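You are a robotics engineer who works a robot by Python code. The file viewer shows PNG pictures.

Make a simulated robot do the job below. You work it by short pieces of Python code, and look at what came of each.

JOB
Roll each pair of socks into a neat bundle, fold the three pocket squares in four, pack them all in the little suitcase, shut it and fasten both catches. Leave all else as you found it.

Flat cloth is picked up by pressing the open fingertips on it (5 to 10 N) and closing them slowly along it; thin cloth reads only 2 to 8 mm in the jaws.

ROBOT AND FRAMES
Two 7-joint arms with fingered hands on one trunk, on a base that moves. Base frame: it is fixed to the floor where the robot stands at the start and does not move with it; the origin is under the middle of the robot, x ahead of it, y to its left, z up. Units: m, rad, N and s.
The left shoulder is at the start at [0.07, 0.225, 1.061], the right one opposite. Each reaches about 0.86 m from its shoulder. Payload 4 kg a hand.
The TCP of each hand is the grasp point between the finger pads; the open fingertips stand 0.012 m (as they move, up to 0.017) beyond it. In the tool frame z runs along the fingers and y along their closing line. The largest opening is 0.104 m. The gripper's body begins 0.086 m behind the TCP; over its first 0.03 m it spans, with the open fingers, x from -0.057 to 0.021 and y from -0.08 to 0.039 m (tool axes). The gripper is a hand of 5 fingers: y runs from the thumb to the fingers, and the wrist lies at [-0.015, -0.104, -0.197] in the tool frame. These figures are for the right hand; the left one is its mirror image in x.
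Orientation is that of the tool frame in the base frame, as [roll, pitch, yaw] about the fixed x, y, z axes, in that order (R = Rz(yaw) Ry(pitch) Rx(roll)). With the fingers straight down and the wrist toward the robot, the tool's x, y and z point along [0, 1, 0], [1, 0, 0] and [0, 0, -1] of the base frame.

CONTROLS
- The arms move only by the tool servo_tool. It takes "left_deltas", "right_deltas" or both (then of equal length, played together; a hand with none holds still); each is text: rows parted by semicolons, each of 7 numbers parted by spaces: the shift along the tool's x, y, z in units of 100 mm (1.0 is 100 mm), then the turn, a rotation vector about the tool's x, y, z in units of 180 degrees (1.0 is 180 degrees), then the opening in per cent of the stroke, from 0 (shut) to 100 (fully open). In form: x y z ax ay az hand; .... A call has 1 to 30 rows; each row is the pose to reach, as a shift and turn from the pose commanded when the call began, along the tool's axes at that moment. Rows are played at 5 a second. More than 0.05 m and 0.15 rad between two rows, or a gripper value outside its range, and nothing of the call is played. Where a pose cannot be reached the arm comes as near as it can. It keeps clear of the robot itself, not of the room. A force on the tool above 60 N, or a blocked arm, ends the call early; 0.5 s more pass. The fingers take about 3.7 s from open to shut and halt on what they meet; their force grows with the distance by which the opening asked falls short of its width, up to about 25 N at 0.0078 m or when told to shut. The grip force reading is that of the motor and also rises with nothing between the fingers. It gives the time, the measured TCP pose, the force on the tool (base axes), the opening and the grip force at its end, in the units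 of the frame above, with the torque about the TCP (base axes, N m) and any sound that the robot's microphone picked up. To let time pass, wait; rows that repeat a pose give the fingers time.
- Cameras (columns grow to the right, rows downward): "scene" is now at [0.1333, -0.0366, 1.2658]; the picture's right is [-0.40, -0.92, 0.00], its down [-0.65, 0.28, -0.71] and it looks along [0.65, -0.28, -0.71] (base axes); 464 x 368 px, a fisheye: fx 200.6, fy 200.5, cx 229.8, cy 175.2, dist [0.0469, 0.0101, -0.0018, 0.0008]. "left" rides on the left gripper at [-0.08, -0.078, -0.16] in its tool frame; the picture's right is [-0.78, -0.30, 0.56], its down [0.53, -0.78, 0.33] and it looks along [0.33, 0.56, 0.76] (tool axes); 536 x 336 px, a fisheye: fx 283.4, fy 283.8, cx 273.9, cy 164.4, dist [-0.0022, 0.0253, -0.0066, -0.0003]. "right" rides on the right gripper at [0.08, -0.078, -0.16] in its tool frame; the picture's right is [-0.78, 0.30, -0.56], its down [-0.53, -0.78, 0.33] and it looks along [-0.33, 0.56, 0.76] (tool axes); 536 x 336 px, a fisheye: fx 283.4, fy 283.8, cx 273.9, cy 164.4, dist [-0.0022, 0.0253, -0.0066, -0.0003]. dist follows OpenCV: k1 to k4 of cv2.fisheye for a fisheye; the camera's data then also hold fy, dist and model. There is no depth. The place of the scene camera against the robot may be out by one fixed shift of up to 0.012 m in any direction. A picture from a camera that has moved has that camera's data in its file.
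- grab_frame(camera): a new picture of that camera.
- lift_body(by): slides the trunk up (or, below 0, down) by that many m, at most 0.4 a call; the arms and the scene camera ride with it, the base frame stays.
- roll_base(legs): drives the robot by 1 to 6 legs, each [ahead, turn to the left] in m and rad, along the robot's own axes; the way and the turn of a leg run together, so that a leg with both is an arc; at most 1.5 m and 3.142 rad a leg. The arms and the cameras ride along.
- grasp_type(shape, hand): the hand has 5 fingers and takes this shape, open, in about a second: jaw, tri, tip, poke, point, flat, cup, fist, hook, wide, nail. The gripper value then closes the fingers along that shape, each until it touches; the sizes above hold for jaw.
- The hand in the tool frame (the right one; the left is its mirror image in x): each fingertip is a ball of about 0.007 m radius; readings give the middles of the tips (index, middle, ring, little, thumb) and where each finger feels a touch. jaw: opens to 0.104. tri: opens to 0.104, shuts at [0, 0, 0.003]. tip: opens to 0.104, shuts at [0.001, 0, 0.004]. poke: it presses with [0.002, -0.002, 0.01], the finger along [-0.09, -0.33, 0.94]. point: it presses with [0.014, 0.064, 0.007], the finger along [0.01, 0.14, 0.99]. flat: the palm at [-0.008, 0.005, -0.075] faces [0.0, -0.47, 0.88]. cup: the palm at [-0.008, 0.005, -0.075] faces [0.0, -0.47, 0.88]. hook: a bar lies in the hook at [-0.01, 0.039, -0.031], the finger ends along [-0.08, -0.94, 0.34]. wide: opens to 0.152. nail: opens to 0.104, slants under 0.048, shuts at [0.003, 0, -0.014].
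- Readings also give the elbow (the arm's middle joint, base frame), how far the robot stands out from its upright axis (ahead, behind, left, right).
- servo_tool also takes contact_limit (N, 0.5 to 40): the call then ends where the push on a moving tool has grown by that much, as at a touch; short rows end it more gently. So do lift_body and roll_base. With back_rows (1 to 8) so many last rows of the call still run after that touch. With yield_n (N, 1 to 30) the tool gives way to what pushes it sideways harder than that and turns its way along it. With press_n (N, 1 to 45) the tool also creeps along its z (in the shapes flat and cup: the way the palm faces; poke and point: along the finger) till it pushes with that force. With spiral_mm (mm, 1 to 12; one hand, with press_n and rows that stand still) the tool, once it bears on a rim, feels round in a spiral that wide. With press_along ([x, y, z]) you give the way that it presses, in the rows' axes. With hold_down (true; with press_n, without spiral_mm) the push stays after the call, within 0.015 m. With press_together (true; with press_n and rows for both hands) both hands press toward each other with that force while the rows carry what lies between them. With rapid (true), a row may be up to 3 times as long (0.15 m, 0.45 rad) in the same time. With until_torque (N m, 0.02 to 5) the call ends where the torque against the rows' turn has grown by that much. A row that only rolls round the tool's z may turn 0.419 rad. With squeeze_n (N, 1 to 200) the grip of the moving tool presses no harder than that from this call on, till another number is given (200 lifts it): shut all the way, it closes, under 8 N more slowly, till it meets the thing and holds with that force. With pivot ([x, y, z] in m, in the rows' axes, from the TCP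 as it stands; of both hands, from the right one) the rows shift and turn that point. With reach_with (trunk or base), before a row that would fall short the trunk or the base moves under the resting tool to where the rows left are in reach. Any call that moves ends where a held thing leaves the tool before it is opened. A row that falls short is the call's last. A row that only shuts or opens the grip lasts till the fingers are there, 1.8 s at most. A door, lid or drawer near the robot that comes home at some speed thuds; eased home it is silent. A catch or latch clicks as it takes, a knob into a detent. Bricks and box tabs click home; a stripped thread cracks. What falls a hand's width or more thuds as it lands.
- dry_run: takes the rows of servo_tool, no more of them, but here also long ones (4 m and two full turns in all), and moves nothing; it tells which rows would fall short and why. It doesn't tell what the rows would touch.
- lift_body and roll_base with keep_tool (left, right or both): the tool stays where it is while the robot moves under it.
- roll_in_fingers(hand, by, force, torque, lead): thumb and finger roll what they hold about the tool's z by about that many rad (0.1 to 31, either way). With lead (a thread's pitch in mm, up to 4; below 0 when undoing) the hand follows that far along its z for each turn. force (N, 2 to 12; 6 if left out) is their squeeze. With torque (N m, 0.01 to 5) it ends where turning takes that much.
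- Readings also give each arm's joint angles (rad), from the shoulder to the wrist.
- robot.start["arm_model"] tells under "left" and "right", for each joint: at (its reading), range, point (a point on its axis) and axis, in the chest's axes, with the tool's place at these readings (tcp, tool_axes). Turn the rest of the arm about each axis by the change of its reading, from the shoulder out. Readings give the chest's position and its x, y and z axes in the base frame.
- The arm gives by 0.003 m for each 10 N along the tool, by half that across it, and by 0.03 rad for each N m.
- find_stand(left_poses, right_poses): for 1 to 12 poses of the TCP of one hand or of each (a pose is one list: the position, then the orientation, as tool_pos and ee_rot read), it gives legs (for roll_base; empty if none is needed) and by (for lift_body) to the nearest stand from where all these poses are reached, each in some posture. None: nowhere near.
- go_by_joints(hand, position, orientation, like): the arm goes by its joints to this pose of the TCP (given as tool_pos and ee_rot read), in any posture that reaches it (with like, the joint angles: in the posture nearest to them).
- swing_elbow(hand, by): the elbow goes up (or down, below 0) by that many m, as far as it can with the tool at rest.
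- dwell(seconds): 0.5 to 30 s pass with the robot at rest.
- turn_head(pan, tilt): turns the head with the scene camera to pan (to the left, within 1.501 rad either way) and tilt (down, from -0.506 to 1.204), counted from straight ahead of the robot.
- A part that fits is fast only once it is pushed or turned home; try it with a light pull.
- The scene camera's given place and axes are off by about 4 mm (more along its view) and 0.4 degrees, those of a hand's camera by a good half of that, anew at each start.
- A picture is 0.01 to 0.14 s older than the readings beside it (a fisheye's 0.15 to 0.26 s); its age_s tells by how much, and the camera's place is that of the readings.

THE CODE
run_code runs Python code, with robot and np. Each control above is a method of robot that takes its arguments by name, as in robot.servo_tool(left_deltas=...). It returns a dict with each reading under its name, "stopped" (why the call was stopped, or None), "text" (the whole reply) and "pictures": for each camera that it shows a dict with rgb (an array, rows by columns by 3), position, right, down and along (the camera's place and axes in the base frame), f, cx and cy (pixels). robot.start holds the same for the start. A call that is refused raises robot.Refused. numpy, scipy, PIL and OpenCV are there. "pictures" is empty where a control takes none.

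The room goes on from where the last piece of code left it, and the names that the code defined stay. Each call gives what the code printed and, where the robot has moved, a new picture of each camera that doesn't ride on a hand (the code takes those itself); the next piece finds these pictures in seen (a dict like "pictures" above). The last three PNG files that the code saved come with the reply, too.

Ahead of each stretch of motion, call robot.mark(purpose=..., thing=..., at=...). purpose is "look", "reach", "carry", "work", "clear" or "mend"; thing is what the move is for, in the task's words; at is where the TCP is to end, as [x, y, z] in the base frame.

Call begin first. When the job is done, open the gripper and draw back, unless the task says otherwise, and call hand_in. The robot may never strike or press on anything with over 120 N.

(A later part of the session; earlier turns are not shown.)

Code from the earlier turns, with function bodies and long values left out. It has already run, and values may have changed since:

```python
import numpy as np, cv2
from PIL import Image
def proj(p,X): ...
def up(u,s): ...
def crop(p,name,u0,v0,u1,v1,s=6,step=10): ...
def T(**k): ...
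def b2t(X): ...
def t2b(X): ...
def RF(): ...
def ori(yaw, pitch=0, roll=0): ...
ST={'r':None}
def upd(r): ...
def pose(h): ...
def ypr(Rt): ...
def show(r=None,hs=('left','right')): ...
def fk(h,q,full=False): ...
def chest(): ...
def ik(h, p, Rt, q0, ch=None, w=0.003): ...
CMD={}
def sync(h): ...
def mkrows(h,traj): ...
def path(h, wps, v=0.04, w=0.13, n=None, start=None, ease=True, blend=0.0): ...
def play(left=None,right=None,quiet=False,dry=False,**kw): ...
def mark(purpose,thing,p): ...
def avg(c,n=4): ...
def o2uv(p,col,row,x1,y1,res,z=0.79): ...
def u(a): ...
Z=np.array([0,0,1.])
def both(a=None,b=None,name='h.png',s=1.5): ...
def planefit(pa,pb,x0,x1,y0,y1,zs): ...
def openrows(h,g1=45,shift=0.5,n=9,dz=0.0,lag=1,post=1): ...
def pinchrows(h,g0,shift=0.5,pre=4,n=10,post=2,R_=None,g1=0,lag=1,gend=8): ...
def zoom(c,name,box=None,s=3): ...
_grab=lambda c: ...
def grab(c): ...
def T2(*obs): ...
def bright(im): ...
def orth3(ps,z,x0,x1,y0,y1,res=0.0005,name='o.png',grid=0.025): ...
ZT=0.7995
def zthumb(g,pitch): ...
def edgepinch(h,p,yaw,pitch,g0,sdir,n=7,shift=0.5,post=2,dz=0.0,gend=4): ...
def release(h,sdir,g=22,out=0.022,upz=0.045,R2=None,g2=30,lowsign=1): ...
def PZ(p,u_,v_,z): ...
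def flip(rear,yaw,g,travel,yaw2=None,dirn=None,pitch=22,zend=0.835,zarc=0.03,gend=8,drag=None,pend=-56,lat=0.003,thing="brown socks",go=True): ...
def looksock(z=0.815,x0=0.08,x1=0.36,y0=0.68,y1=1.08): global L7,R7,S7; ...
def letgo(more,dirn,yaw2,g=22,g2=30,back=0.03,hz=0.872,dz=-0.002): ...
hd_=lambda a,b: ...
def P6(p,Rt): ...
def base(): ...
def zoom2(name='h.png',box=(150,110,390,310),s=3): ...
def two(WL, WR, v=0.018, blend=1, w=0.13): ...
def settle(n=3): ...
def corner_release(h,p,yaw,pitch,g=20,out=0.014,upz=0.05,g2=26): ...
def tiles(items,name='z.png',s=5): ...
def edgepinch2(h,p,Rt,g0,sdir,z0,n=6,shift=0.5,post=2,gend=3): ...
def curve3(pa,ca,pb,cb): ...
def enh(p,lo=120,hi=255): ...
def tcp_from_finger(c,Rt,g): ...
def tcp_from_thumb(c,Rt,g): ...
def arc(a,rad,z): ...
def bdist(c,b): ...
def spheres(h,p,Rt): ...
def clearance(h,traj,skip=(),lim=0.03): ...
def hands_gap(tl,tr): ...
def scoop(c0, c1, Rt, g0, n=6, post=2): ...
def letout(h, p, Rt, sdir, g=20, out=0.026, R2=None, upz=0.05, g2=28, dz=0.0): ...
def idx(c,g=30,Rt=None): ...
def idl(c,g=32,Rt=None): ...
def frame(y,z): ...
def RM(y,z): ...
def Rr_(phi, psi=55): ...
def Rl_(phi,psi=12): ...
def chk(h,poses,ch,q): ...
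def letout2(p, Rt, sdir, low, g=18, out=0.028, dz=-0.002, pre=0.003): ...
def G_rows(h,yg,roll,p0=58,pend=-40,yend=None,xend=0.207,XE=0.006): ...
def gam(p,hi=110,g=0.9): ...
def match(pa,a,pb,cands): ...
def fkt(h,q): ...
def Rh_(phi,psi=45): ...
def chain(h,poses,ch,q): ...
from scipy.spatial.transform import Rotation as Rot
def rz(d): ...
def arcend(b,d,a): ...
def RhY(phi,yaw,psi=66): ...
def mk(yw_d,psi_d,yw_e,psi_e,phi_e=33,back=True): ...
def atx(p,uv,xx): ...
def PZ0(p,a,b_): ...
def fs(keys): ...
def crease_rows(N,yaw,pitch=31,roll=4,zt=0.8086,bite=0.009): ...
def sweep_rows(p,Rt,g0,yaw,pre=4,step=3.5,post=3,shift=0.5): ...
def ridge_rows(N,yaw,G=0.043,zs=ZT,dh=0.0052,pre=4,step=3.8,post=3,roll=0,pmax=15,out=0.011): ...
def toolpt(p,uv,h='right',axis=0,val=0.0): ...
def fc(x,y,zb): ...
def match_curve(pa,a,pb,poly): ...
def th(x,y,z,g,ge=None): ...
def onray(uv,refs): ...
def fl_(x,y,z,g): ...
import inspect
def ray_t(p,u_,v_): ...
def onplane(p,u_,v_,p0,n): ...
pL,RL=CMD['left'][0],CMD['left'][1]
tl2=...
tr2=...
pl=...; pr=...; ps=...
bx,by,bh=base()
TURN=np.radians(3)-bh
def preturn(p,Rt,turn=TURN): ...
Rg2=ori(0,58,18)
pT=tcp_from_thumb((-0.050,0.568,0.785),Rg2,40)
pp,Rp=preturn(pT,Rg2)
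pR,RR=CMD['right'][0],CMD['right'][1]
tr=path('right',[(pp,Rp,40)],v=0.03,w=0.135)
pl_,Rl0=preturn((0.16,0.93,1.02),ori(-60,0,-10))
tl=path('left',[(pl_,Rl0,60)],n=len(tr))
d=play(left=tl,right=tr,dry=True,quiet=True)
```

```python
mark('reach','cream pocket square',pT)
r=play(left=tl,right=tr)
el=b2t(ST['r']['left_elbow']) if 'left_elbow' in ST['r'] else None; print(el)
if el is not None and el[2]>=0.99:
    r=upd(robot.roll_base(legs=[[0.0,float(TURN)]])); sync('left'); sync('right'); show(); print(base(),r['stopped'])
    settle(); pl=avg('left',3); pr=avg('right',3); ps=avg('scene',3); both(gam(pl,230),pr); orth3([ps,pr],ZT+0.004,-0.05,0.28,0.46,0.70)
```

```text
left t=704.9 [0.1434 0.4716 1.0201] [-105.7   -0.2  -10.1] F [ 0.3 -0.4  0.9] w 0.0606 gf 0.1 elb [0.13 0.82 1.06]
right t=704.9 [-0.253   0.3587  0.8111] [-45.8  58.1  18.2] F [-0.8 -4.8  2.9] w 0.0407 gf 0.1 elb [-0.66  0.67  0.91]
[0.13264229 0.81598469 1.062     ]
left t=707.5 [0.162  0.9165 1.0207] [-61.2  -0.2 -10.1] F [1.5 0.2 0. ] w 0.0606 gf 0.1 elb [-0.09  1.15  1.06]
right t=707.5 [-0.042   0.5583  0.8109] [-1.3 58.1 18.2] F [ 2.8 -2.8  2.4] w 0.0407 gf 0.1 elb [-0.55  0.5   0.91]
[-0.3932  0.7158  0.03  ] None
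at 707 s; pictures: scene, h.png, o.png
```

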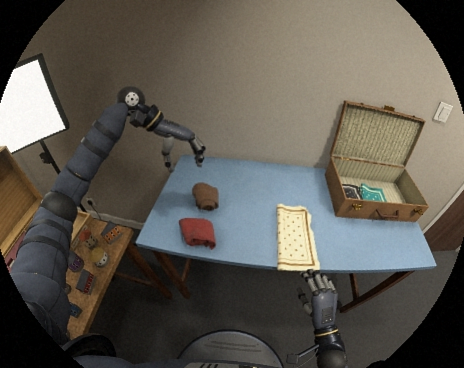

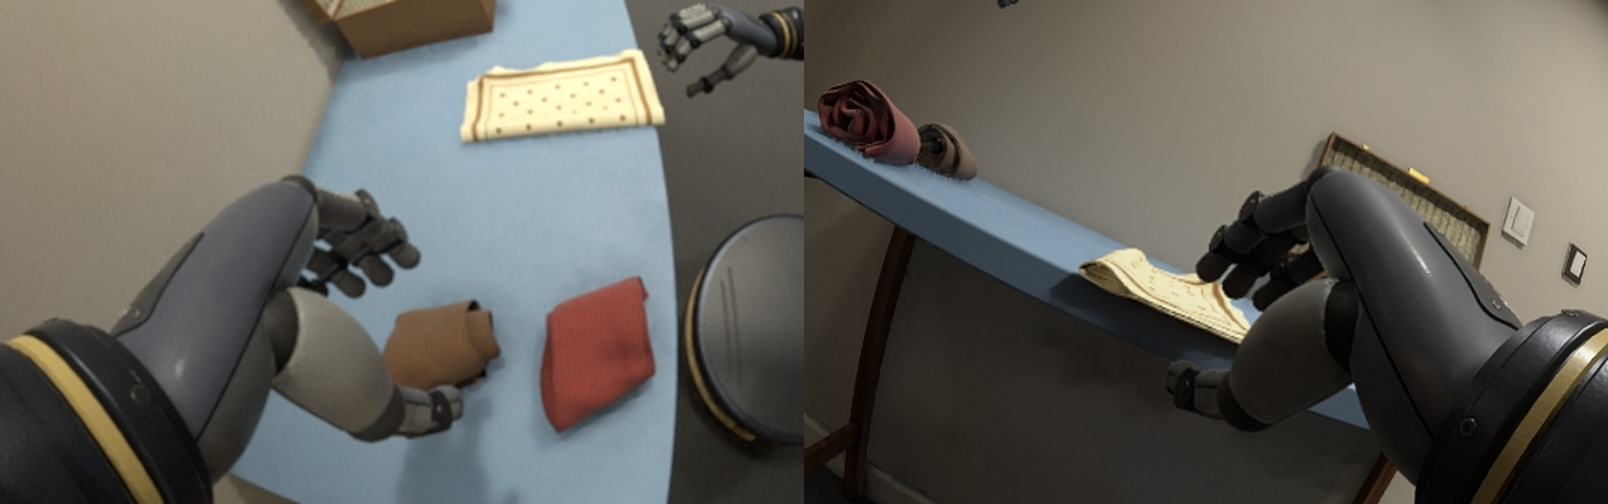

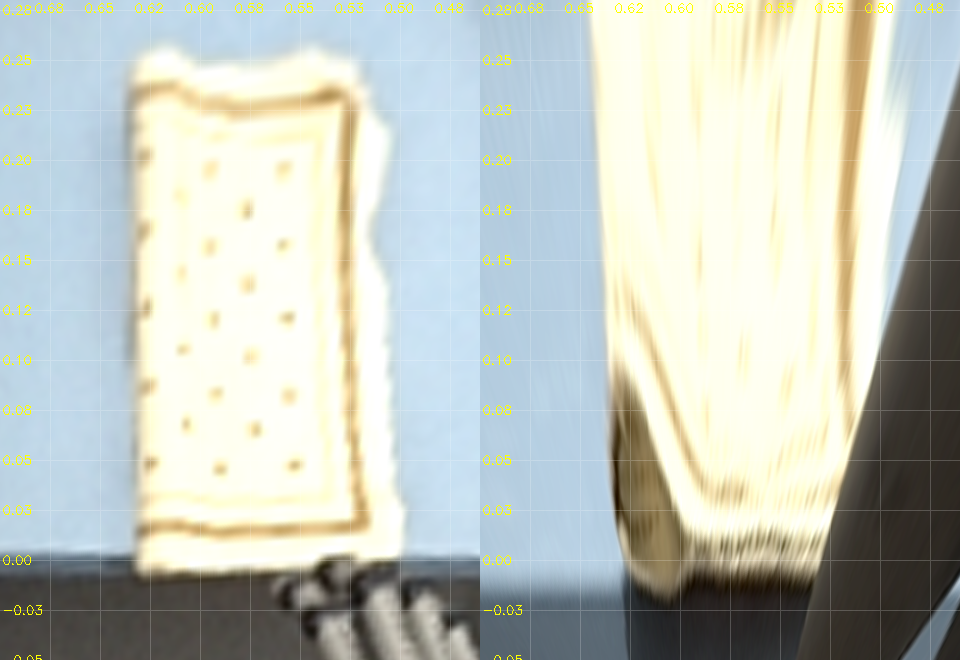

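```python
print(b2t(pl['position']),b2t(pr['position']))
orth3([gam(pl,255,1.3),gam(ps,255,1.3)],ZT,-0.04,0.06,0.47,0.70,res=0.0003,grid=0.01)
q=dict(pr); im=Image.fromarray(gam(pr,170)['rgb']).crop((150,140,330,270)).resize((1080,780),Image.LANCZOS)
from PIL import ImageDraw
dr=ImageDraw.Draw(im)
for xx,col in ((0.0,'red'),(0.006,'yellow'),(0.012,'lime')):
    for yy in np.arange(0.5,0.70,0.01):
        a,b=proj(pr,t2b((xx,yy,ZT))); dr.ellipse([(a-150+0.5)*6-2,(b-140+0.5)*6-2,(a-150+0.5)*6+2,(b-140+0.5)*6+2],fill=col)
im.save('a.png')
```

```text
[0.08007205 0.96009774 1.1926    ] [-0.23167576  0.58899782  0.8385    ]
at 707 s; pictures: o.png, a.png
```

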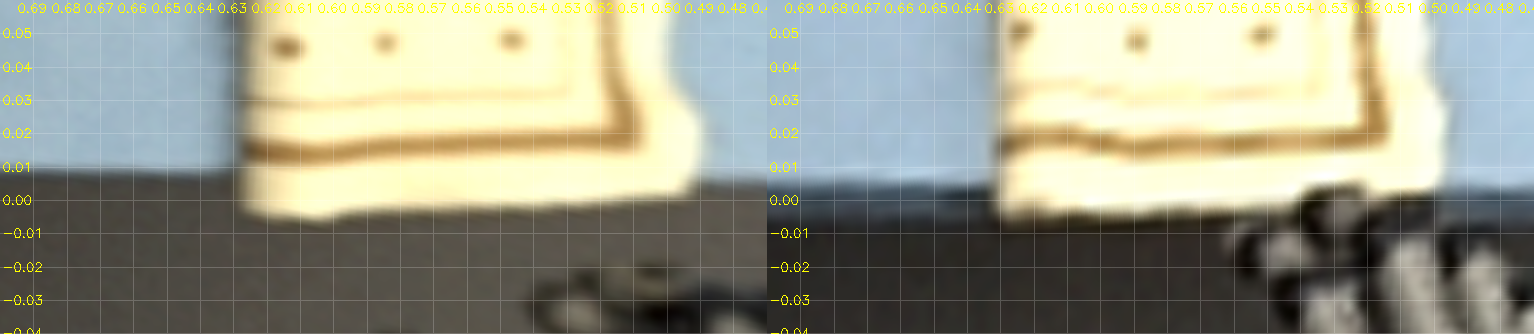

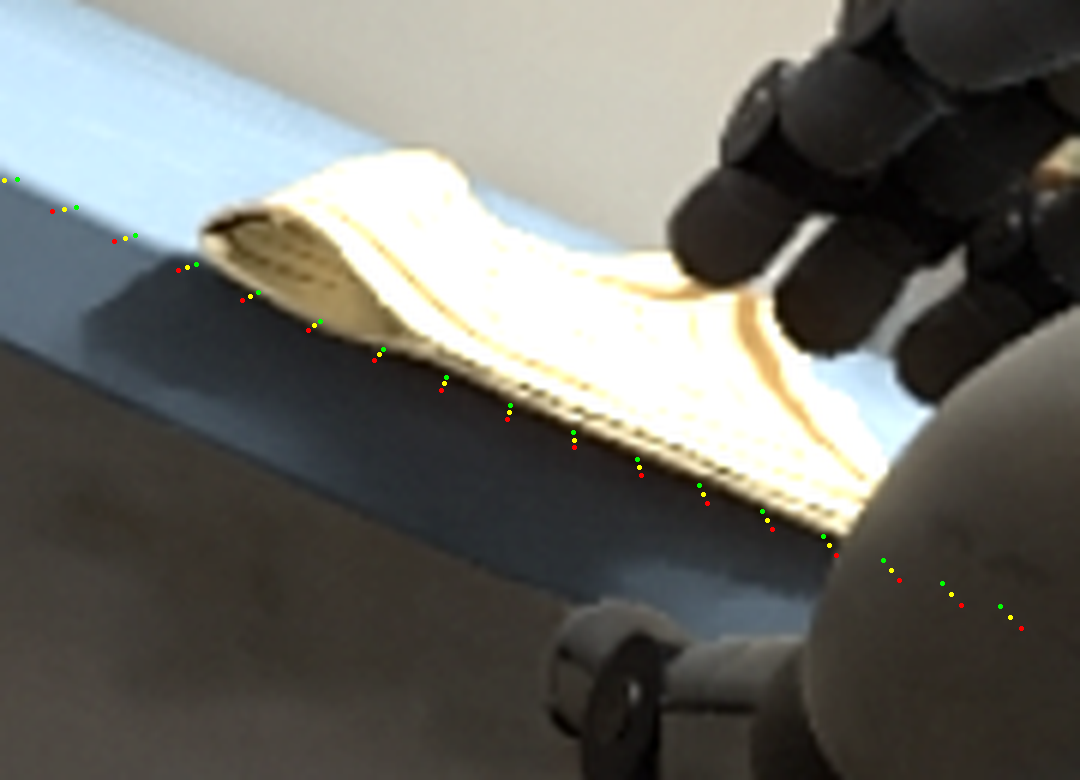

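```python
YG=0.568
th=lambda x,z,g,gc=None:(tcp_from_thumb((x,YG,z),Rg2,g),Rg2,g if gc is None else gc)
rows=[th(-0.038,0.783,40),th(-0.022,0.781,40),th(-0.009,0.781,40),th(-0.0025,0.783,40),th(-0.0015,0.788,40),th(-0.0012,0.793,40),th(-0.0012,0.798,37),th(-0.0008,0.802,34),th(0.0005,0.8058,31),th(0.0035,0.809,28),th(0.007,0.8105,25),th(0.0105,0.811,22)]
d=play(right=rows,dry=True,quiet=True)
if 'every row is in reach' in d['text']:
    mark('reach','cream pocket square',rows[-1][0])
    r=play(right=rows)
    settle(); pl=avg('left',3); pr=avg('right',3); crop(gam(pr,220),'a.png',150,130,350,290,5,10); orth3([gam(pl,255,1.3)],ZT+0.015,-0.04,0.28,0.47,0.70,res=0.0004,grid=0.01)
```

```text
every row is in reach
right fingertips at the last pose, as now bent (base frame): [[0.531, 0.356, 0.851], [0.53, 0.34, 0.848], [0.526, 0.323, 0.848], [0.515, 0.308, 0.854], [0.503, 0.36, 0.804]]
right t=710.3 [0.0111 0.5662 0.8302] [-0.3 57.3 18.1] F [-12.6  -5.    4.1] w 0.0306 gf 5.0 elb [-0.5   0.46  0.88]
   right_touch [None, None, None, None, [-0.0035, -0.0303, 0.0107]]
at 711 s; pictures: scene, a.png, o.png
```

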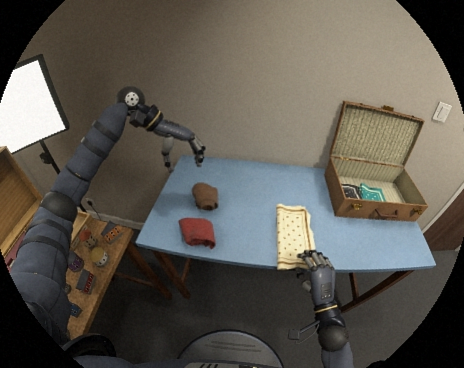

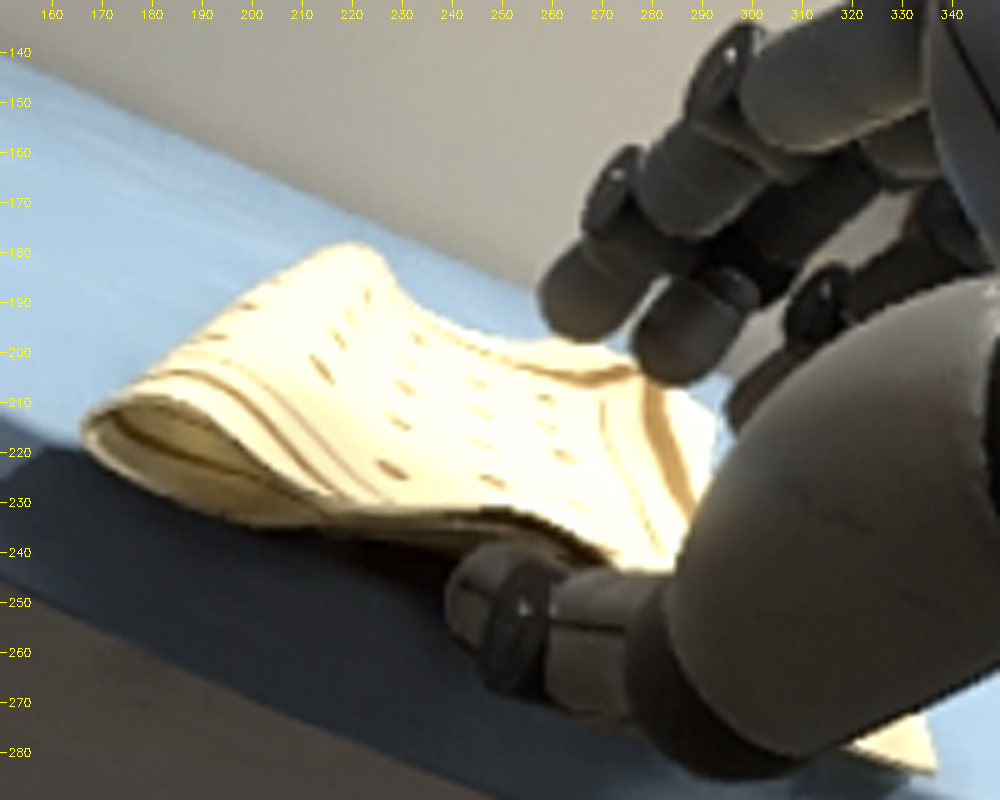

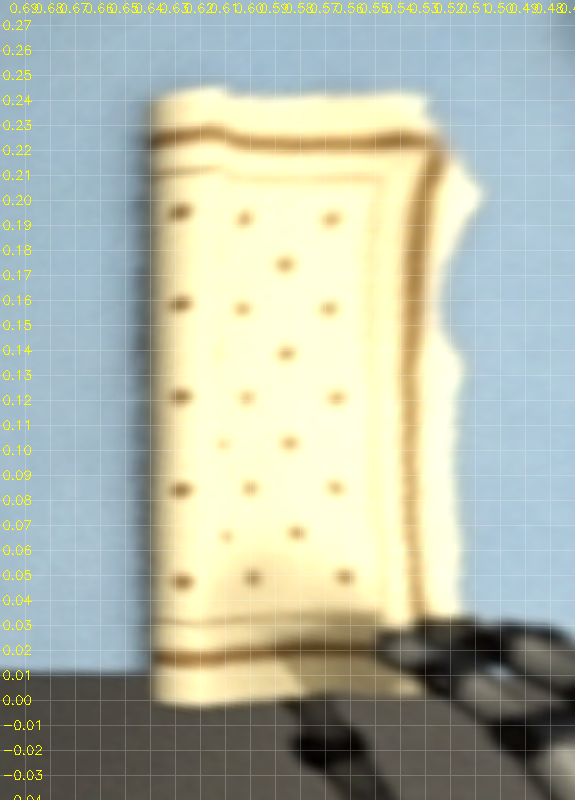

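```python
p,Rt=pose('right'); tips=np.array(ST['r']['right_fingertips']); print(tips)
print((p+Rt.apply(tips)).round(4)); print(p+Rt.apply([-0.0035,-0.0303,0.0107])); print(CMD['right'][0])
```

```text
[[ 0.0058  0.0194  0.0039]
 [-0.0112  0.0211  0.0034]
 [-0.0274  0.0168 -0.0005]
 [-0.0433  0.0201 -0.0125]
 [ 0.0006 -0.0267  0.0036]]
[[ 2.320e-02  5.728e-01  8.455e-01]
 [ 2.810e-02  5.565e-01  8.443e-01]
 [ 2.680e-02  5.399e-01  8.400e-01]
 [ 2.310e-02  5.211e-01  8.462e-01]
 [-6.000e-04  5.679e-01  8.060e-01]]
[0.00419254 0.56619508 0.79862291]
[0.01838201 0.56707295 0.828998  ]
at 711 s; pictures: none, as the robot has not moved
```

```python
rows=[th(0.003,0.8125,22),th(0.002,0.8135,22),th(0.006,0.813,20),th(0.010,0.8125,17),th(0.0125,0.812,14)]
r=play(right=rows)
p,Rt=pose('right'); tips=np.array(ST['r']['right_fingertips']); print((p+Rt.apply(tips)).round(4))
settle(); pl=avg('left',3); pr=avg('right',3); crop(gam(pr,220),'a.png',150,130,350,290,5,10); orth3([gam(pl,255,1.3)],ZT+0.015,-0.04,0.28,0.47,0.70,res=0.0004,grid=0.01)
```

```text
right t=714.9 [0.0184 0.5666 0.8266] [-0.3 58.1 18.1] F [ 2.3 -3.6  3.9] w 0.0154 gf 0.0 elb [-0.5   0.46  0.87]
[[0.027  0.5738 0.8371]
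 [0.0321 0.5575 0.8355]
 [0.0331 0.5389 0.8329]
 [0.0275 0.523  0.8386]
 [0.0135 0.568  0.8147]]
at 715 s; pictures: scene, a.png, o.png
```

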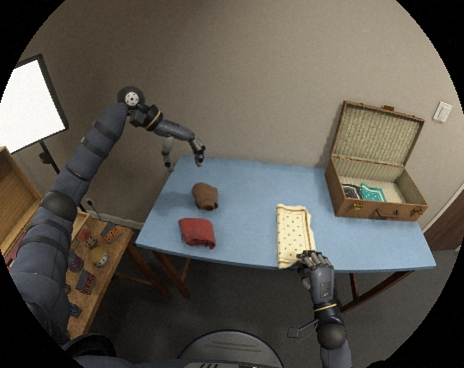

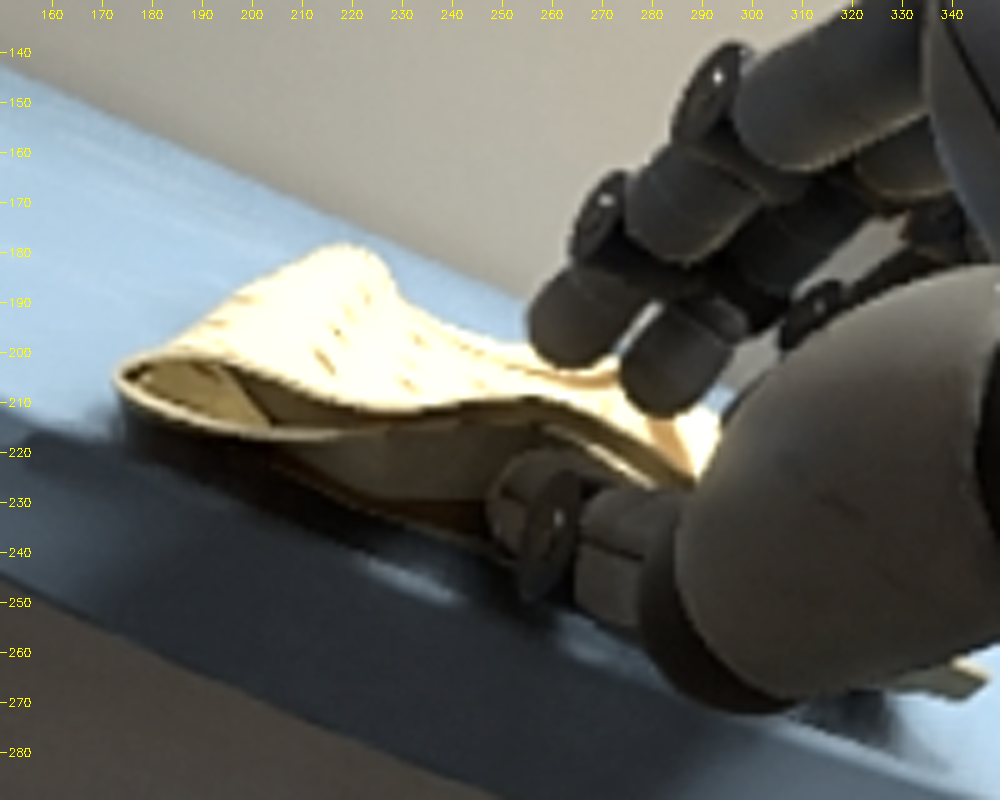

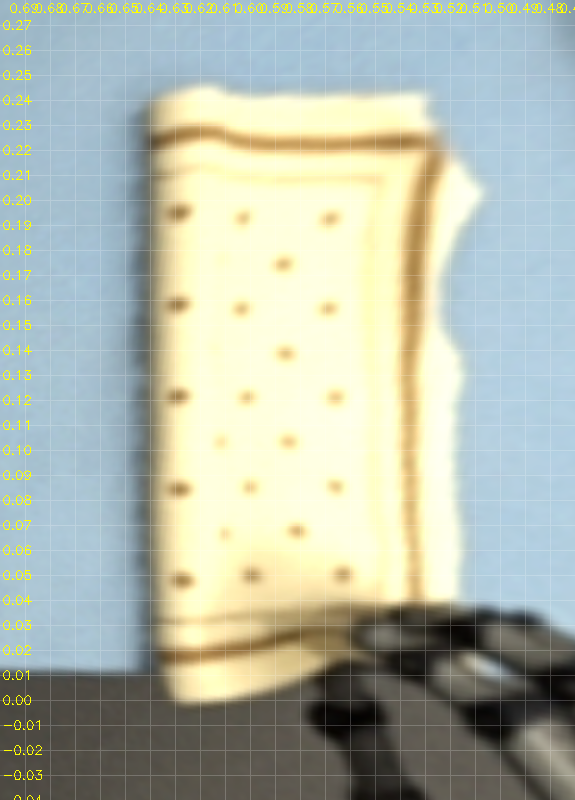

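```python
rows=[th(0.0135,0.8095,14),th(0.0145,0.8082,12),th(0.015,0.8082,9,7),th(0.015,0.8082,6,2),th(0.015,0.8082,4,0),th(0.015,0.8082,4,0),th(0.015,0.8082,4,0)]
r=play(right=rows,squeeze_n=12)
p,Rt=pose('right'); tips=np.array(ST['r']['right_fingertips']); print((p+Rt.apply(tips)).round(4))
settle(); pl=avg('left',3); pr=avg('right',3); crop(gam(pr,220),'a.png',150,130,350,290,5,10); orth3([gam(pl,255,1.3)],ZT+0.015,-0.04,0.28,0.47,0.70,res=0.0004,grid=0.01)
```

```text
right t=717.4 [0.0176 0.5671 0.8183] [-0.4 58.1 18.2] F [ 3.3 -2.5  3. ] w 0.0055 gf 12.2 elb [-0.5   0.47  0.87]
[[0.0243 0.5739 0.8246]
 [0.0284 0.5576 0.8234]
 [0.0276 0.5402 0.8181]
 [0.0224 0.5219 0.8225]
 [0.0154 0.5677 0.8136]]
at 717 s; pictures: scene, a.png, o.png
```

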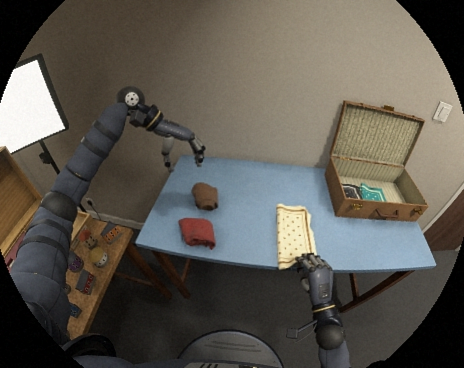

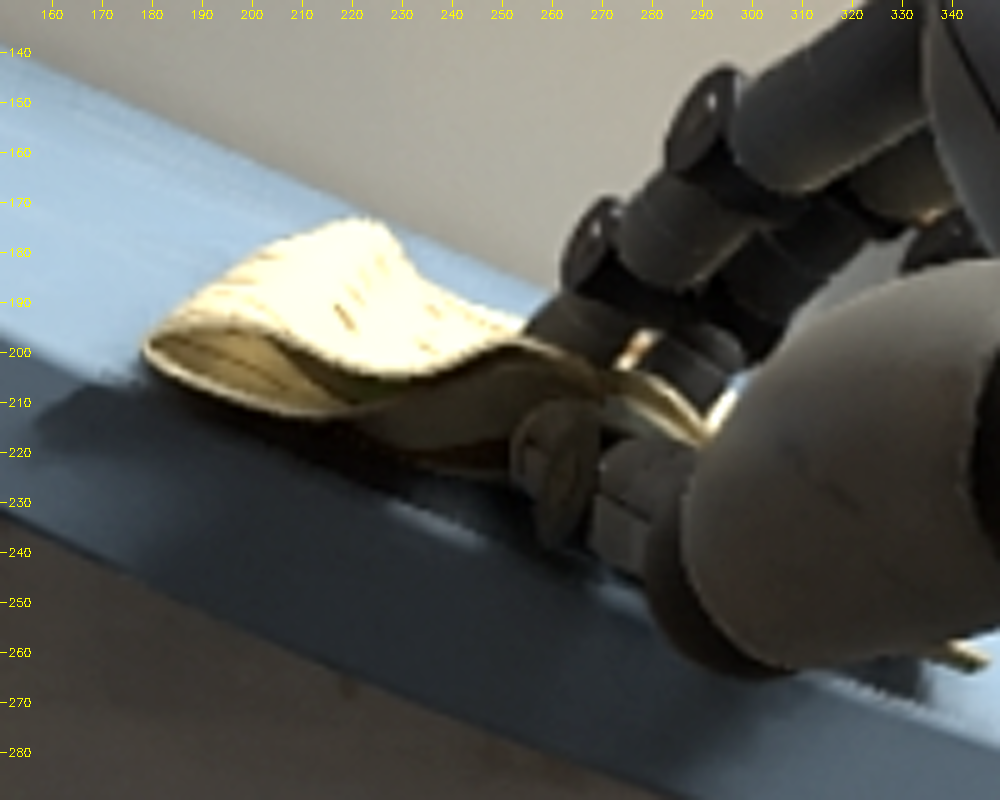

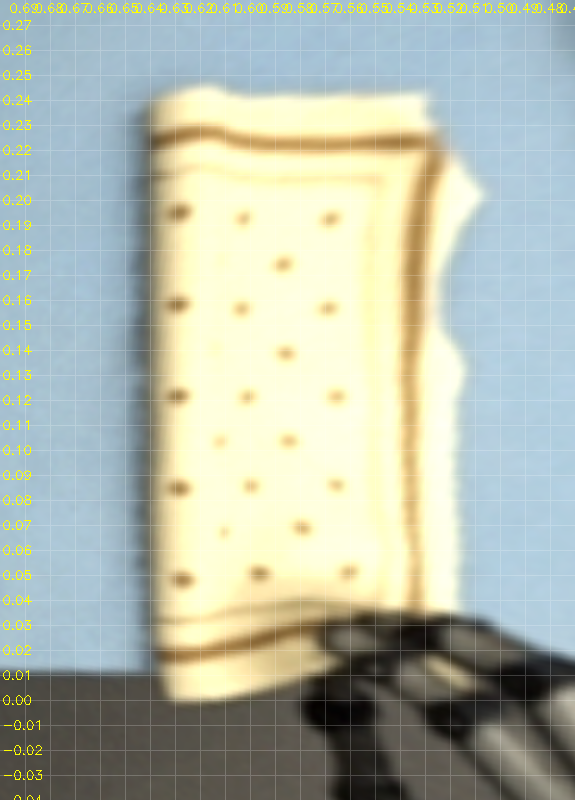

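```python
W=[(np.array([x,YG,z]),ori(0,pt,rl),0) for x,z,pt,rl in [(0.034,0.847,40,18),(0.082,0.884,12,18),(0.152,0.884,-16,18),(0.205,0.859,-34,17),(0.230,0.829,-50,16)]]
tr=path('right',W,v=0.02,w=0.12,blend=1)
d=play(right=tr,dry=True,quiet=True); print(len(tr),clearance('right',tr))
if 'every row is in reach' in d['text']:
    mark('work','cream pocket square',W[-1][0])
    r=play(right=tr)
    settle(); pl=avg('left',3); pr=avg('right',3); ps=avg('scene',3); both(gam(pl,230),pr); orth3([gam(pl,255,1.3),gam(ps,255,1.3)],ZT+0.012,0.08,0.30,0.47,0.68,res=0.0004,grid=0.01)
```

```text
right hand would fall short: row 6, 7, 8, 9, 10, 11, 12, 13, 14, 15, 16, 17, 18 (row 6: joint 5 at its end (1 is at the shoulder); short by 0.012 m and 0.105 rad; another posture of the arm reaches the last pose; with reach_with the robot looks for a place from which the rows are in reach)
right fingertips at the last pose, as now bent (base frame): [[0.719, 0.287, 0.821], [0.711, 0.273, 0.817], [0.701, 0.258, 0.82], [0.701, 0.239, 0.823], [0.71, 0.285, 0.832]]
right clear {}
18 {}
at 717 s; pictures: scene
```

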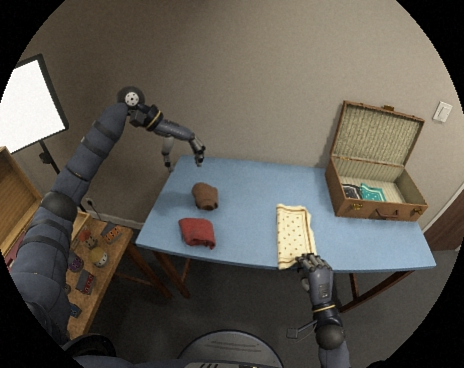

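```python
print([k for k in ST['r'].keys()])
q=np.array(ST['r']['right_joints']); print(q)
am=robot.start['arm_model']['right']
print(type(am), am.keys() if isinstance(am,dict) else len(am))
try:
    print([j['range'] for j in am['joints']])
except Exception as e: print(am)
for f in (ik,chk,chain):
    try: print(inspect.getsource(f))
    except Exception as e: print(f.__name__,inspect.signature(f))
```

```text
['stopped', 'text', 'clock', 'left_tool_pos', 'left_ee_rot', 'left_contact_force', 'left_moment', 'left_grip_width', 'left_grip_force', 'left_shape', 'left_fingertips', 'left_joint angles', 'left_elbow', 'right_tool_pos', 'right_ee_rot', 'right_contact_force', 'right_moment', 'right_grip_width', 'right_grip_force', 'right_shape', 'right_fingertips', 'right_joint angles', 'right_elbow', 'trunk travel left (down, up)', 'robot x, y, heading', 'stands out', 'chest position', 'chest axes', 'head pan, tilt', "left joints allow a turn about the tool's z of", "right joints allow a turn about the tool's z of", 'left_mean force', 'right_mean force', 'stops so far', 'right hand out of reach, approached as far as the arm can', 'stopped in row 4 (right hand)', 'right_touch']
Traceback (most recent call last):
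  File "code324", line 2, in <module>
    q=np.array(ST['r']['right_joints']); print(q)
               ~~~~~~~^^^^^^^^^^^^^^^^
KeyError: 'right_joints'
at 717 s; pictures: none, as the robot has not moved
```

```python
q=np.array(ST['r']['right_joint angles']); print(q, ST['r']['chest position'], ST['r']['trunk travel left (down, up)'])
am=robot.start['arm_model']['right']
print(am)
```

```text
[-0.656  0.073 -0.024  2.15   2.487 -0.246 -2.276] [0.1823, 0.6389, 1.1437] [-0.639, 0.301]
{'at': [1.66103, 1.31685, -0.92345, 1.88094, 1.4762, -1.71042, 0.51313], 'range': [[-1.15192, 2.96706], [-0.40143, 2.56563], [-2.56563, 2.56563], [0.03491, 2.51327], [-2.86234, 2.86234], [-2.00713, 2.00713], [-3.00197, 3.00197]], 'point': [[0.0698, -0.1549, 0.0001], [0.0698, -0.2249, 0.0001], [0.0946, -0.3207, 0.0024], [0.1667, -0.5403, 0.021], [0.2357, -0.5092, 0.0882], [0.363, -0.4067, 0.2213], [0.3962, -0.4066, 0.1774]], 'axis': [[0.0, -1.0, 0.0001], [0.0903, -0.0001, -0.9959], [0.2502, -0.9679, 0.0228], [-0.6534, -0.1514, 0.7417], [0.604, 0.4864, 0.6314], [0.3927, -0.871, 0.2953], [0.6027, 0.0012, -0.798]], 'slides': [False, False, False, False, False, False, False], 'tcp': [0.4677, -0.3915, 0.0242], 'tool_axes': [[-0.0011, 1.0, 0.0006], [1.0, 0.0011, 0.0011], [0.0011, 0.0006, -1.0]]}
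at 717 s; pictures: none, as the robot has not moved
```

```python
import io,contextlib
def dryq(**k):
    with contextlib.redirect_stdout(io.StringIO()): d=play(dry=True,quiet=True,**k)
    return d['text'].split('\n')[0]
for dyaw in (0,-10,10,-20,20):
  for dr_ in (0,-12,12):
    W=[(np.array([x,YG,z]),ori(dyaw*k,pt,rl+dr_*k),0) for x,z,pt,rl,k in [(0.034,0.847,46,18,0.9),(0.082,0.884,12,18,1),(0.152,0.884,-16,18,0.4),(0.205,0.859,-34,17,0),(0.230,0.829,-50,16,0)]]
    tr=path('right',W,v=0.02,w=0.12,blend=1)
    print(dyaw,dr_,len(tr),dryq(right=tr)[:170])
```

```text
0 0 18 right hand would fall short: row 6, 7, 8, 9, 10, 11, 12, 13, 14, 15, 16, 17, 18 (row 6: joint 5 at its end (1 is at the shoulder); short by 0.01 m and 0.105 rad; another 
0 -12 18 right hand would fall short: row 6, 7, 8, 9, 10, 11, 12, 13, 14, 15, 16, 17, 18 (row 6: joint 4, 5 at its end (1 is at the shoulder); short by 0.008 m and 0.087 rad; anot
0 12 18 right hand would fall short: row 7, 8, 9, 10, 11, 12, 13, 14, 15, 16, 17, 18 (row 7: joint 5 at its end (1 is at the shoulder); short by 0.01 m and 0.105 rad; another pos
-10 0 18 right hand would fall short: row 6, 7, 8, 9, 10, 11, 12, 13, 14, 15, 16, 17, 18 (row 6: joint 5 at its end (1 is at the shoulder); short by 0.005 m and 0.052 rad; another
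-10 -12 19 right hand would fall short: row 9, 10, 11, 12, 13, 14, 15, 16, 17, 18, 19 (row 9: the arm would meet the robot's body; short by 0.004 m and 0.035 rad; another posture of
-10 12 18 right hand would fall short: row 6, 7, 8, 9, 10, 11, 12, 13, 14, 15, 16, 17, 18 (row 6: joint 5 at its end (1 is at the shoulder); short by 0.004 m and 0.035 rad; another
10 0 18 right hand would fall short: row 6, 7, 8, 9, 10, 11, 12, 13, 14, 15, 16, 17, 18 (row 6: joint 5 at its end (1 is at the shoulder); short by 0.01 m and 0.087 rad; another 
10 -12 18 right hand would fall short: row 6, 7, 8, 9, 10, 11, 12, 13, 14, 15, 16, 17, 18 (row 6: joint 5 at its end (1 is at the shoulder); short by 0.013 m and 0.122 rad; another
10 12 19 right hand would fall short: row 9, 10, 11, 12, 13, 14, 15, 16, 17, 18, 19 (row 9: joint 3, 5 at its end (1 is at the shoulder); short by 0.009 m and 0.087 rad; another p
-20 0 19 right hand would fall short: row 8, 9, 10, 11, 12, 13, 14, 15, 16, 17, 18, 19 (row 8: the arm would meet the robot's body; short by 0.005 m and 0.052 rad; another posture
-20 -12 21 right hand would fall short: row 13, 14, 15, 16, 17, 18, 19, 20, 21 (row 13: the arm would meet the robot's body; short by 0.016 m and 0.122 rad; another posture of the a
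-20 12 19 right hand would fall short: row 7, 8, 9, 10, 11, 12, 13, 14, 15, 16, 17, 18, 19 (row 7: joint 5 at its end (1 is at the shoulder); short by 0.009 m and 0.087 rad; anothe
20 0 19 right hand would fall short: row 7, 8, 9, 10, 11, 12, 13, 14, 15, 16, 17, 18, 19 (row 7: joint 5 at its end (1 is at the shoulder); short by 0.01 m and 0.105 rad; another
20 -12 19 right hand would fall short: row 6, 7, 8, 9, 10, 11, 12, 13, 14, 15, 16, 17, 18, 19 (row 6: joint 5 at its end (1 is at the shoulder); short by 0.01 m and 0.087 rad; anot
20 12 21 right hand would fall short: row 11, 12, 13, 14, 15, 16, 17, 18, 19, 20, 21 (row 11: joint 3, 5 at its end (1 is at the shoulder); short by 0.011 m and 0.105 rad; another
at 717 s; pictures: scene
```

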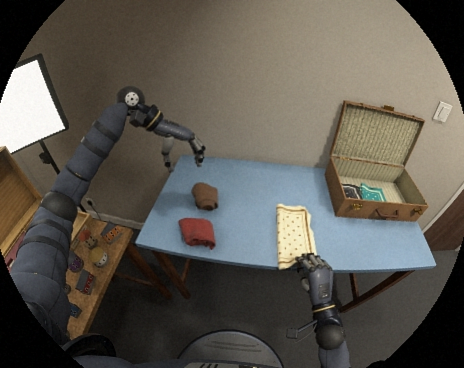

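```python
from scipy.optimize import least_squares
def FK(h,q,ch=None):
    am=robot.start['arm_model'][h]; Rm=np.eye(3); t=np.zeros(3); pts=[]
    for i in range(7):
        a=np.array(am['axis'][i]); a/=np.linalg.norm(a); p=np.array(am['point'][i]); pts.append(Rm@p+t)
        Ri=Rot.from_rotvec(a*(q[i]-am['at'][i])).as_matrix()
        t=Rm@(p-Ri@p)+t; Rm=Rm@Ri
    tcp=Rm@np.array(am['tcp'])+t; Rt=Rm@np.array(am['tool_axes']).T
    if ch is None: ch=(*base(),ST['r']['chest position'][2])
    Q=Rot.from_euler('z',ch[2]).as_matrix(); c=np.array([ch[0],ch[1],ch[3]])
    return Q@tcp+c, Rot.from_matrix(Q@Rt), [Q@x+c for x in pts]
print(b2t(ST['r']['chest position']),base())
p,Rt,pts=FK('right',q); print(p,ypr(Rt),pose('right')[0],pts[3])
RG=np.array(robot.start['arm_model']['right']['range'])
def swivel(pts):
    s,e,w=pts[1],pts[3],pts[5]; n=(w-s)/np.linalg.norm(w-s); dn=-Z-(-Z@n)*n
    ref=np.cross(n,u(np.degrees(base()[2])+90)); ref/=np.linalg.norm(ref)
    v=(e-s)-((e-s)@n)*n; return np.degrees(np.arctan2(np.cross(ref,v)@n,ref@v))
def IKs(h,p,Rt,q0,sw,ch=None):
    def f(x):
        a,b,pts=FK(h,x,ch); return np.r_[(a-p)*10,(b.inv()*Rt).as_rotvec(),np.radians((swivel(pts)-sw+180)%360-180)*0.5,(x-q0)*1e-4]
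    s=least_squares(f,q0); return s.x,s.cost
sw0=swivel(pts); print('swivel',sw0)
for sg in (1,-1):
    x=q.copy()
    for k in range(0,10):
        x,c=IKs('right',p,Rt,x,sw0+sg*k*8); print(round(sw0+sg*k*8),x.round(2),FK('right',x)[2][3].round(2),round(c,5))
```

```text
[-0.39152684  0.71755086  1.1437    ] [-0.3932  0.7158  0.03  ]
[0.01629537 0.56536921 0.81852269] [-0.2 58.1 18. ] [0.01758779 0.5670723  0.8183    ] [-0.50078206  0.46404173  0.870738  ]
swivel 175.72691916165
176 [-0.66  0.07 -0.02  2.15  2.49 -0.25 -2.28] [-0.5   0.46  0.87] 0.0
184 [-0.65 -0.05  0.05  2.15  2.14 -0.34 -1.98] [-0.5   0.5   0.87] 0.0
192 [-0.64 -0.16  0.12  2.15  1.95 -0.45 -1.83] [-0.5   0.54  0.87] 0.0
200 [-0.62 -0.28  0.2   2.15  1.82 -0.57 -1.75] [-0.49  0.58  0.87] 0.0
208 [-0.59 -0.4   0.28  2.15  1.72 -0.7  -1.71] [-0.48  0.61  0.88] 0.0
216 [-0.55 -0.51  0.37  2.15  1.65 -0.82 -1.69] [-0.46  0.64  0.89] 0.0
224 [-0.49 -0.62  0.48  2.15  1.58 -0.95 -1.68] [-0.44  0.67  0.89] 0.0
232 [-0.42 -0.72  0.6   2.15  1.52 -1.07 -1.69] [-0.41  0.7   0.9 ] 0.0
240 [-0.31 -0.82  0.74  2.15  1.47 -1.2  -1.7 ] [-0.38  0.72  0.91] 0.0
248 [-0.18 -0.9   0.92  2.15  1.41 -1.32 -1.71] [-0.35  0.74  0.93] 0.0
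176 [-0.66  0.07 -0.02  2.15  2.49 -0.25 -2.28] [-0.5   0.46  0.87] 0.0
168 [-0.65  0.19 -0.1   2.15  3.07 -0.2  -2.82] [-0.49  0.43  0.87] 0.0
160 [-0.63  0.31 -0.17  2.15  3.7  -0.23 -3.39] [-0.48  0.39  0.88] 0.0
152 [-0.6   0.43 -0.26  2.15  4.09 -0.32 -3.73] [-0.47  0.36  0.88] 0.0
144 [-0.56  0.54 -0.35  2.15  4.31 -0.43 -3.9 ] [-0.45  0.33  0.89] 0.0
136 [-0.51  0.65 -0.45  2.15  4.44 -0.55 -3.99] [-0.43  0.3   0.9 ] 0.0
128 [-0.43  0.75 -0.58  2.15  4.54 -0.67 -4.04] [-0.4   0.27  0.91] 0.0
120 [-0.33  0.85 -0.72  2.15  4.62 -0.8  -4.06] [-0.37  0.25  0.92] 0.0
112 [-0.19  0.93 -0.9   2.15  4.69 -0.92 -4.07] [-0.34  0.24  0.94] 0.0
104 [-0.01  0.99 -1.12  2.15  4.75 -1.05 -4.07] [-0.3   0.23  0.95] 0.0
at 717 s; pictures: none, as the robot has not moved
```

```python
FL=[(0.034,0.847,40,18),(0.082,0.884,12,18),(0.115,0.886,-2,18),(0.152,0.884,-16,18),(0.205,0.859,-34,17),(0.230,0.829,-50,16)]
for sw in (176,160,140,120,100):
    x=np.array([0.3,0.6,-0.5,1.6,1.2,-1.5,-0.5]); print('sw',sw)
    for X in FL[::-1]:
        x,c=IKs('right',np.array([X[0],YG,X[1]]),ori(0,X[2],X[3]),x,sw); print('  ',X,x.round(2),FK('right',x)[2][3].round(2),round(c,5))
```

```text
sw 176
   (0.23, 0.829, -50, 16) [ 1.16  0.04 -0.07  0.46  0.31 -1.82  0.26] [-0.01  0.49  1.03] 0.0
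   (0.205, 0.859, -34, 17) [ 0.83  0.06 -0.04  1.25  0.34 -1.98  0.34] [-0.06  0.48  0.94] 0.0
   (0.152, 0.884, -16, 18) [ 0.56  0.07 -0.02  1.83  0.34 -1.97  0.37] [-0.12  0.48  0.88] 0.0
   (0.115, 0.886, -2, 18) [ 0.34  0.08 -0.01  2.15  0.31 -1.82  0.33] [-0.19  0.47  0.84] 0.0
   (0.082, 0.884, 12, 18) [ 0.07  0.08 -0.    2.37  0.27 -1.55  0.27] [-0.27  0.47  0.82] 0.0
   (0.034, 0.847, 40, 18) [-0.53  0.07 -0.01  2.4   0.38 -0.51 -0.07] [-0.47  0.47  0.85] 0.0
sw 160
   (0.23, 0.829, -50, 16) [ 1.18  0.1  -0.34  0.46  0.59 -1.79  0.32] [-0.    0.48  1.03] 0.0
   (0.205, 0.859, -34, 17) [ 0.86  0.22 -0.28  1.25  0.62 -1.9   0.5 ] [-0.06  0.44  0.95] 0.0
   (0.152, 0.884, -16, 18) [ 0.59  0.29 -0.21  1.83  0.58 -1.87  0.58] [-0.12  0.41  0.89] 0.0
   (0.115, 0.886, -2, 18) [ 0.36  0.31 -0.16  2.15  0.48 -1.72  0.57] [-0.18  0.4   0.86] 0.0
   (0.082, 0.884, 12, 18) [ 0.09  0.33 -0.13  2.37  0.35 -1.46  0.52] [-0.27  0.39  0.83] 0.0
   (0.034, 0.847, 40, 18) [-0.51  0.32 -0.14  2.4  -0.03 -0.47  0.49] [-0.45  0.39  0.86] 0.0
sw 140
   (0.23, 0.829, -50, 16) [ 1.21  0.16 -0.68  0.46  0.94 -1.73  0.38] [-0.    0.46  1.04] 0.0
   (0.205, 0.859, -34, 17) [ 0.95  0.39 -0.59  1.25  0.94 -1.75  0.65] [-0.05  0.38  0.98] 0.0
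   (0.152, 0.884, -16, 18) [ 0.68  0.54 -0.47  1.83  0.83 -1.68  0.81] [-0.12  0.34  0.93] 0.0
   (0.115, 0.886, -2, 18) [ 0.45  0.6  -0.38  2.15  0.65 -1.55  0.83] [-0.17  0.32  0.9 ] 0.0
   (0.082, 0.884, 12, 18) [ 0.17  0.63 -0.32  2.37  0.4  -1.34  0.83] [-0.25  0.31  0.88] 0.0
   (0.034, 0.847, 40, 18) [-0.43  0.63 -0.33  2.4  -0.51 -0.56  1.15] [-0.41  0.3   0.89] 0.0
sw 120
   (0.23, 0.829, -50, 16) [ 1.27  0.21 -1.04  0.46  1.29 -1.66  0.41] [-0.    0.45  1.06] 0.0
   (0.205, 0.859, -34, 17) [ 1.1   0.54 -0.95  1.25  1.23 -1.57  0.75] [-0.05  0.35  1.02] 0.0
   (0.152, 0.884, -16, 18) [ 0.88  0.75 -0.81  1.83  1.03 -1.46  0.98] [-0.11  0.28  1.  ] 0.0
   (0.115, 0.886, -2, 18) [ 0.65  0.85 -0.71  2.15  0.77 -1.35  1.07] [-0.16  0.26  0.97] 0.0
   (0.082, 0.884, 12, 18) [ 0.37  0.91 -0.61  2.37  0.42 -1.21  1.15] [-0.22  0.24  0.95] 0.0
   (0.034, 0.847, 40, 18) [-0.23  0.91 -0.62  2.4  -0.76 -0.76  1.59] [-0.34  0.24  0.93] 0.0
sw 100
   (0.23, 0.829, -50, 16) [ 1.35  0.24 -1.39  0.46  1.63 -1.58  0.42] [0.   0.44 1.08] 0.0
   (0.205, 0.859, -34, 17) [ 1.31  0.62 -1.36  1.25  1.5  -1.37  0.8 ] [-0.04  0.33  1.08] 0.0
   (0.152, 0.884, -16, 18) [ 1.23  0.89 -1.29  1.83  1.2  -1.2   1.1 ] [-0.1   0.26  1.07] 0.0
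   (0.115, 0.886, -2, 18) [ 1.07  1.03 -1.23  2.15  0.85 -1.12  1.3 ] [-0.14  0.23  1.06] 0.0
   (0.082, 0.884, 12, 18) [ 0.83  1.12 -1.16  2.37  0.39 -1.08  1.48] [-0.18  0.21  1.04] 0.0
   (0.034, 0.847, 40, 18) [ 0.24  1.11 -1.17  2.4  -0.84 -1.    1.89] [-0.26  0.21  0.99] 0.0
at 717 s; pictures: none, as the robot has not moved
```

```python
off=pose('right')[0]-FK('right',q)[0]
def sing(p,sw):
    def f(x):
        qq=np.r_[x[:4],2.4,0.0,x[4]]; a,b,pts=FK('right',qq)
        return np.r_[(a+off-p)*10,(b.inv()*ori(0,x[5],x[6])).as_rotvec(),np.radians(swivel(pts)-sw)]
    s=least_squares(f,np.r_[q[:4],-2.2,50,18]); return s.x,s.cost
for pz in ((0.022,0.828),(0.028,0.838),(0.034,0.847)):
    for sw in (176,170): 
        x,c=sing(np.array([pz[0],YG,pz[1]]),sw); print(pz,sw,x.round(2),round(c,6))
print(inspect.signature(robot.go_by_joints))
```

```text
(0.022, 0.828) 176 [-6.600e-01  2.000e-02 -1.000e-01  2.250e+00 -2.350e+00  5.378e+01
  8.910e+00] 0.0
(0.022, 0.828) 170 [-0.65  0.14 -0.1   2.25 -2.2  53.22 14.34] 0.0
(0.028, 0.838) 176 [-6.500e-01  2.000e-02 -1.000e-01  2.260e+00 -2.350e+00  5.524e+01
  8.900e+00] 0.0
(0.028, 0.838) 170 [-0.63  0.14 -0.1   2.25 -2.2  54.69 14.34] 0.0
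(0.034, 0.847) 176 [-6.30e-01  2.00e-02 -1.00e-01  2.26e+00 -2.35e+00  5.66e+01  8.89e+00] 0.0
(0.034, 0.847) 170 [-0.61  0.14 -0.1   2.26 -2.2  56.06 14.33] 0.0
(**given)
at 717 s; pictures: none, as the robot has not moved
```

```python
tr=path('right',[(np.array([0.025,YG,0.834]),ori(0,55.3,10.5),0)],n=3)
print(dryq(right=tr))
mark('work','cream pocket square',(0.230,YG,0.829))
r=play(right=tr)
q=np.array(ST['r']['right_joint angles']); print(q, swivel(FK('right',q)[2]))
off=pose('right')[0]-FK('right',q)[0]
def lin_dev(q0,q1):
    a0,R0_,_=FK('right',q0); a1,R1_,_=FK('right',q1); out=[]
    for s in np.linspace(0,1,7):
        a,b,_=FK('right',q0+(q1-q0)*s); out.append(np.r_[(a+off).round(3),np.round(ypr(b))])
    return np.array(out)
sw=swivel(FK('right',q)[2])
for pt,rl in ((53,9),(51,10),(48,11)):
    x,c=IKs('right',np.array([0.029,YG,0.841])-off,ori(0,pt,rl),np.r_[q[:4],0.3,-0.15,q[6]+q[4]-0.3],sw); print(pt,rl,x.round(2),c); print(lin_dev(q,x))
```

```text
every row is in reach
right t=718.4 [0.0244 0.5679 0.8339] [-0.1 55.2 10.7] F [ 3.5 -2.6  1.7] w 0.0046 gf 11.7 elb [-0.5   0.48  0.87]
[-0.656  0.04  -0.091  2.25   2.4   -0.033 -2.316] 175.48266350566544
53 9 [-0.64  0.03 -0.11  2.29 -0.13 -0.08  0.19] 1.7774326565123331e-09
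[[ 2.40e-02  5.68e-01  8.34e-01 -0.00e+00  5.50e+01  1.10e+01]
 [ 2.40e-02  5.72e-01  8.37e-01  1.00e+00  5.60e+01  1.00e+01]
 [ 2.40e-02  5.76e-01  8.39e-01  2.00e+00  5.50e+01  1.00e+01]
 [ 2.50e-02  5.78e-01  8.39e-01  3.00e+00  5.40e+01  1.00e+01]
 [ 2.50e-02  5.77e-01  8.38e-01  2.00e+00  5.40e+01  9.00e+00]
 [ 2.70e-02  5.74e-01  8.38e-01  2.00e+00  5.30e+01  9.00e+00]
 [ 2.90e-02  5.68e-01  8.41e-01  0.00e+00  5.30e+01  9.00e+00]]
51 10 [-0.63  0.04 -0.1   2.32  0.04 -0.14  0.04] 6.730943419060952e-10
[[ 2.40e-02  5.68e-01  8.34e-01 -0.00e+00  5.50e+01  1.10e+01]
 [ 2.50e-02  5.74e-01  8.41e-01  1.00e+00  5.60e+01  1.10e+01]
 [ 2.40e-02  5.79e-01  8.44e-01  3.00e+00  5.60e+01  1.10e+01]
 [ 2.40e-02  5.82e-01  8.44e-01  4.00e+00  5.50e+01  1.00e+01]
 [ 2.50e-02  5.82e-01  8.42e-01  4.00e+00  5.30e+01  1.00e+01]
 [ 2.60e-02  5.77e-01  8.40e-01  2.00e+00  5.20e+01  1.00e+01]
 [ 2.90e-02  5.68e-01  8.41e-01  0.00e+00  5.10e+01  1.00e+01]]
48 11 [-0.62  0.04 -0.09  2.34  0.1  -0.23  0.01] 5.337588648418342e-10
[[ 2.40e-02  5.68e-01  8.34e-01 -0.00e+00  5.50e+01  1.10e+01]
 [ 2.50e-02  5.76e-01  8.46e-01  2.00e+00  5.70e+01  1.10e+01]
 [ 2.40e-02  5.84e-01  8.51e-01  4.00e+00  5.70e+01  1.10e+01]
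 [ 2.30e-02  5.90e-01  8.51e-01  6.00e+00  5.50e+01  1.10e+01]
 [ 2.30e-02  5.90e-01  8.47e-01  6.00e+00  5.30e+01  1.10e+01]
 [ 2.50e-02  5.83e-01  8.43e-01  4.00e+00  5.00e+01  1.10e+01]
 [ 2.90e-02  5.68e-01  8.41e-01  0.00e+00  4.80e+01  1.10e+01]]
at 718 s; pictures: scene
```

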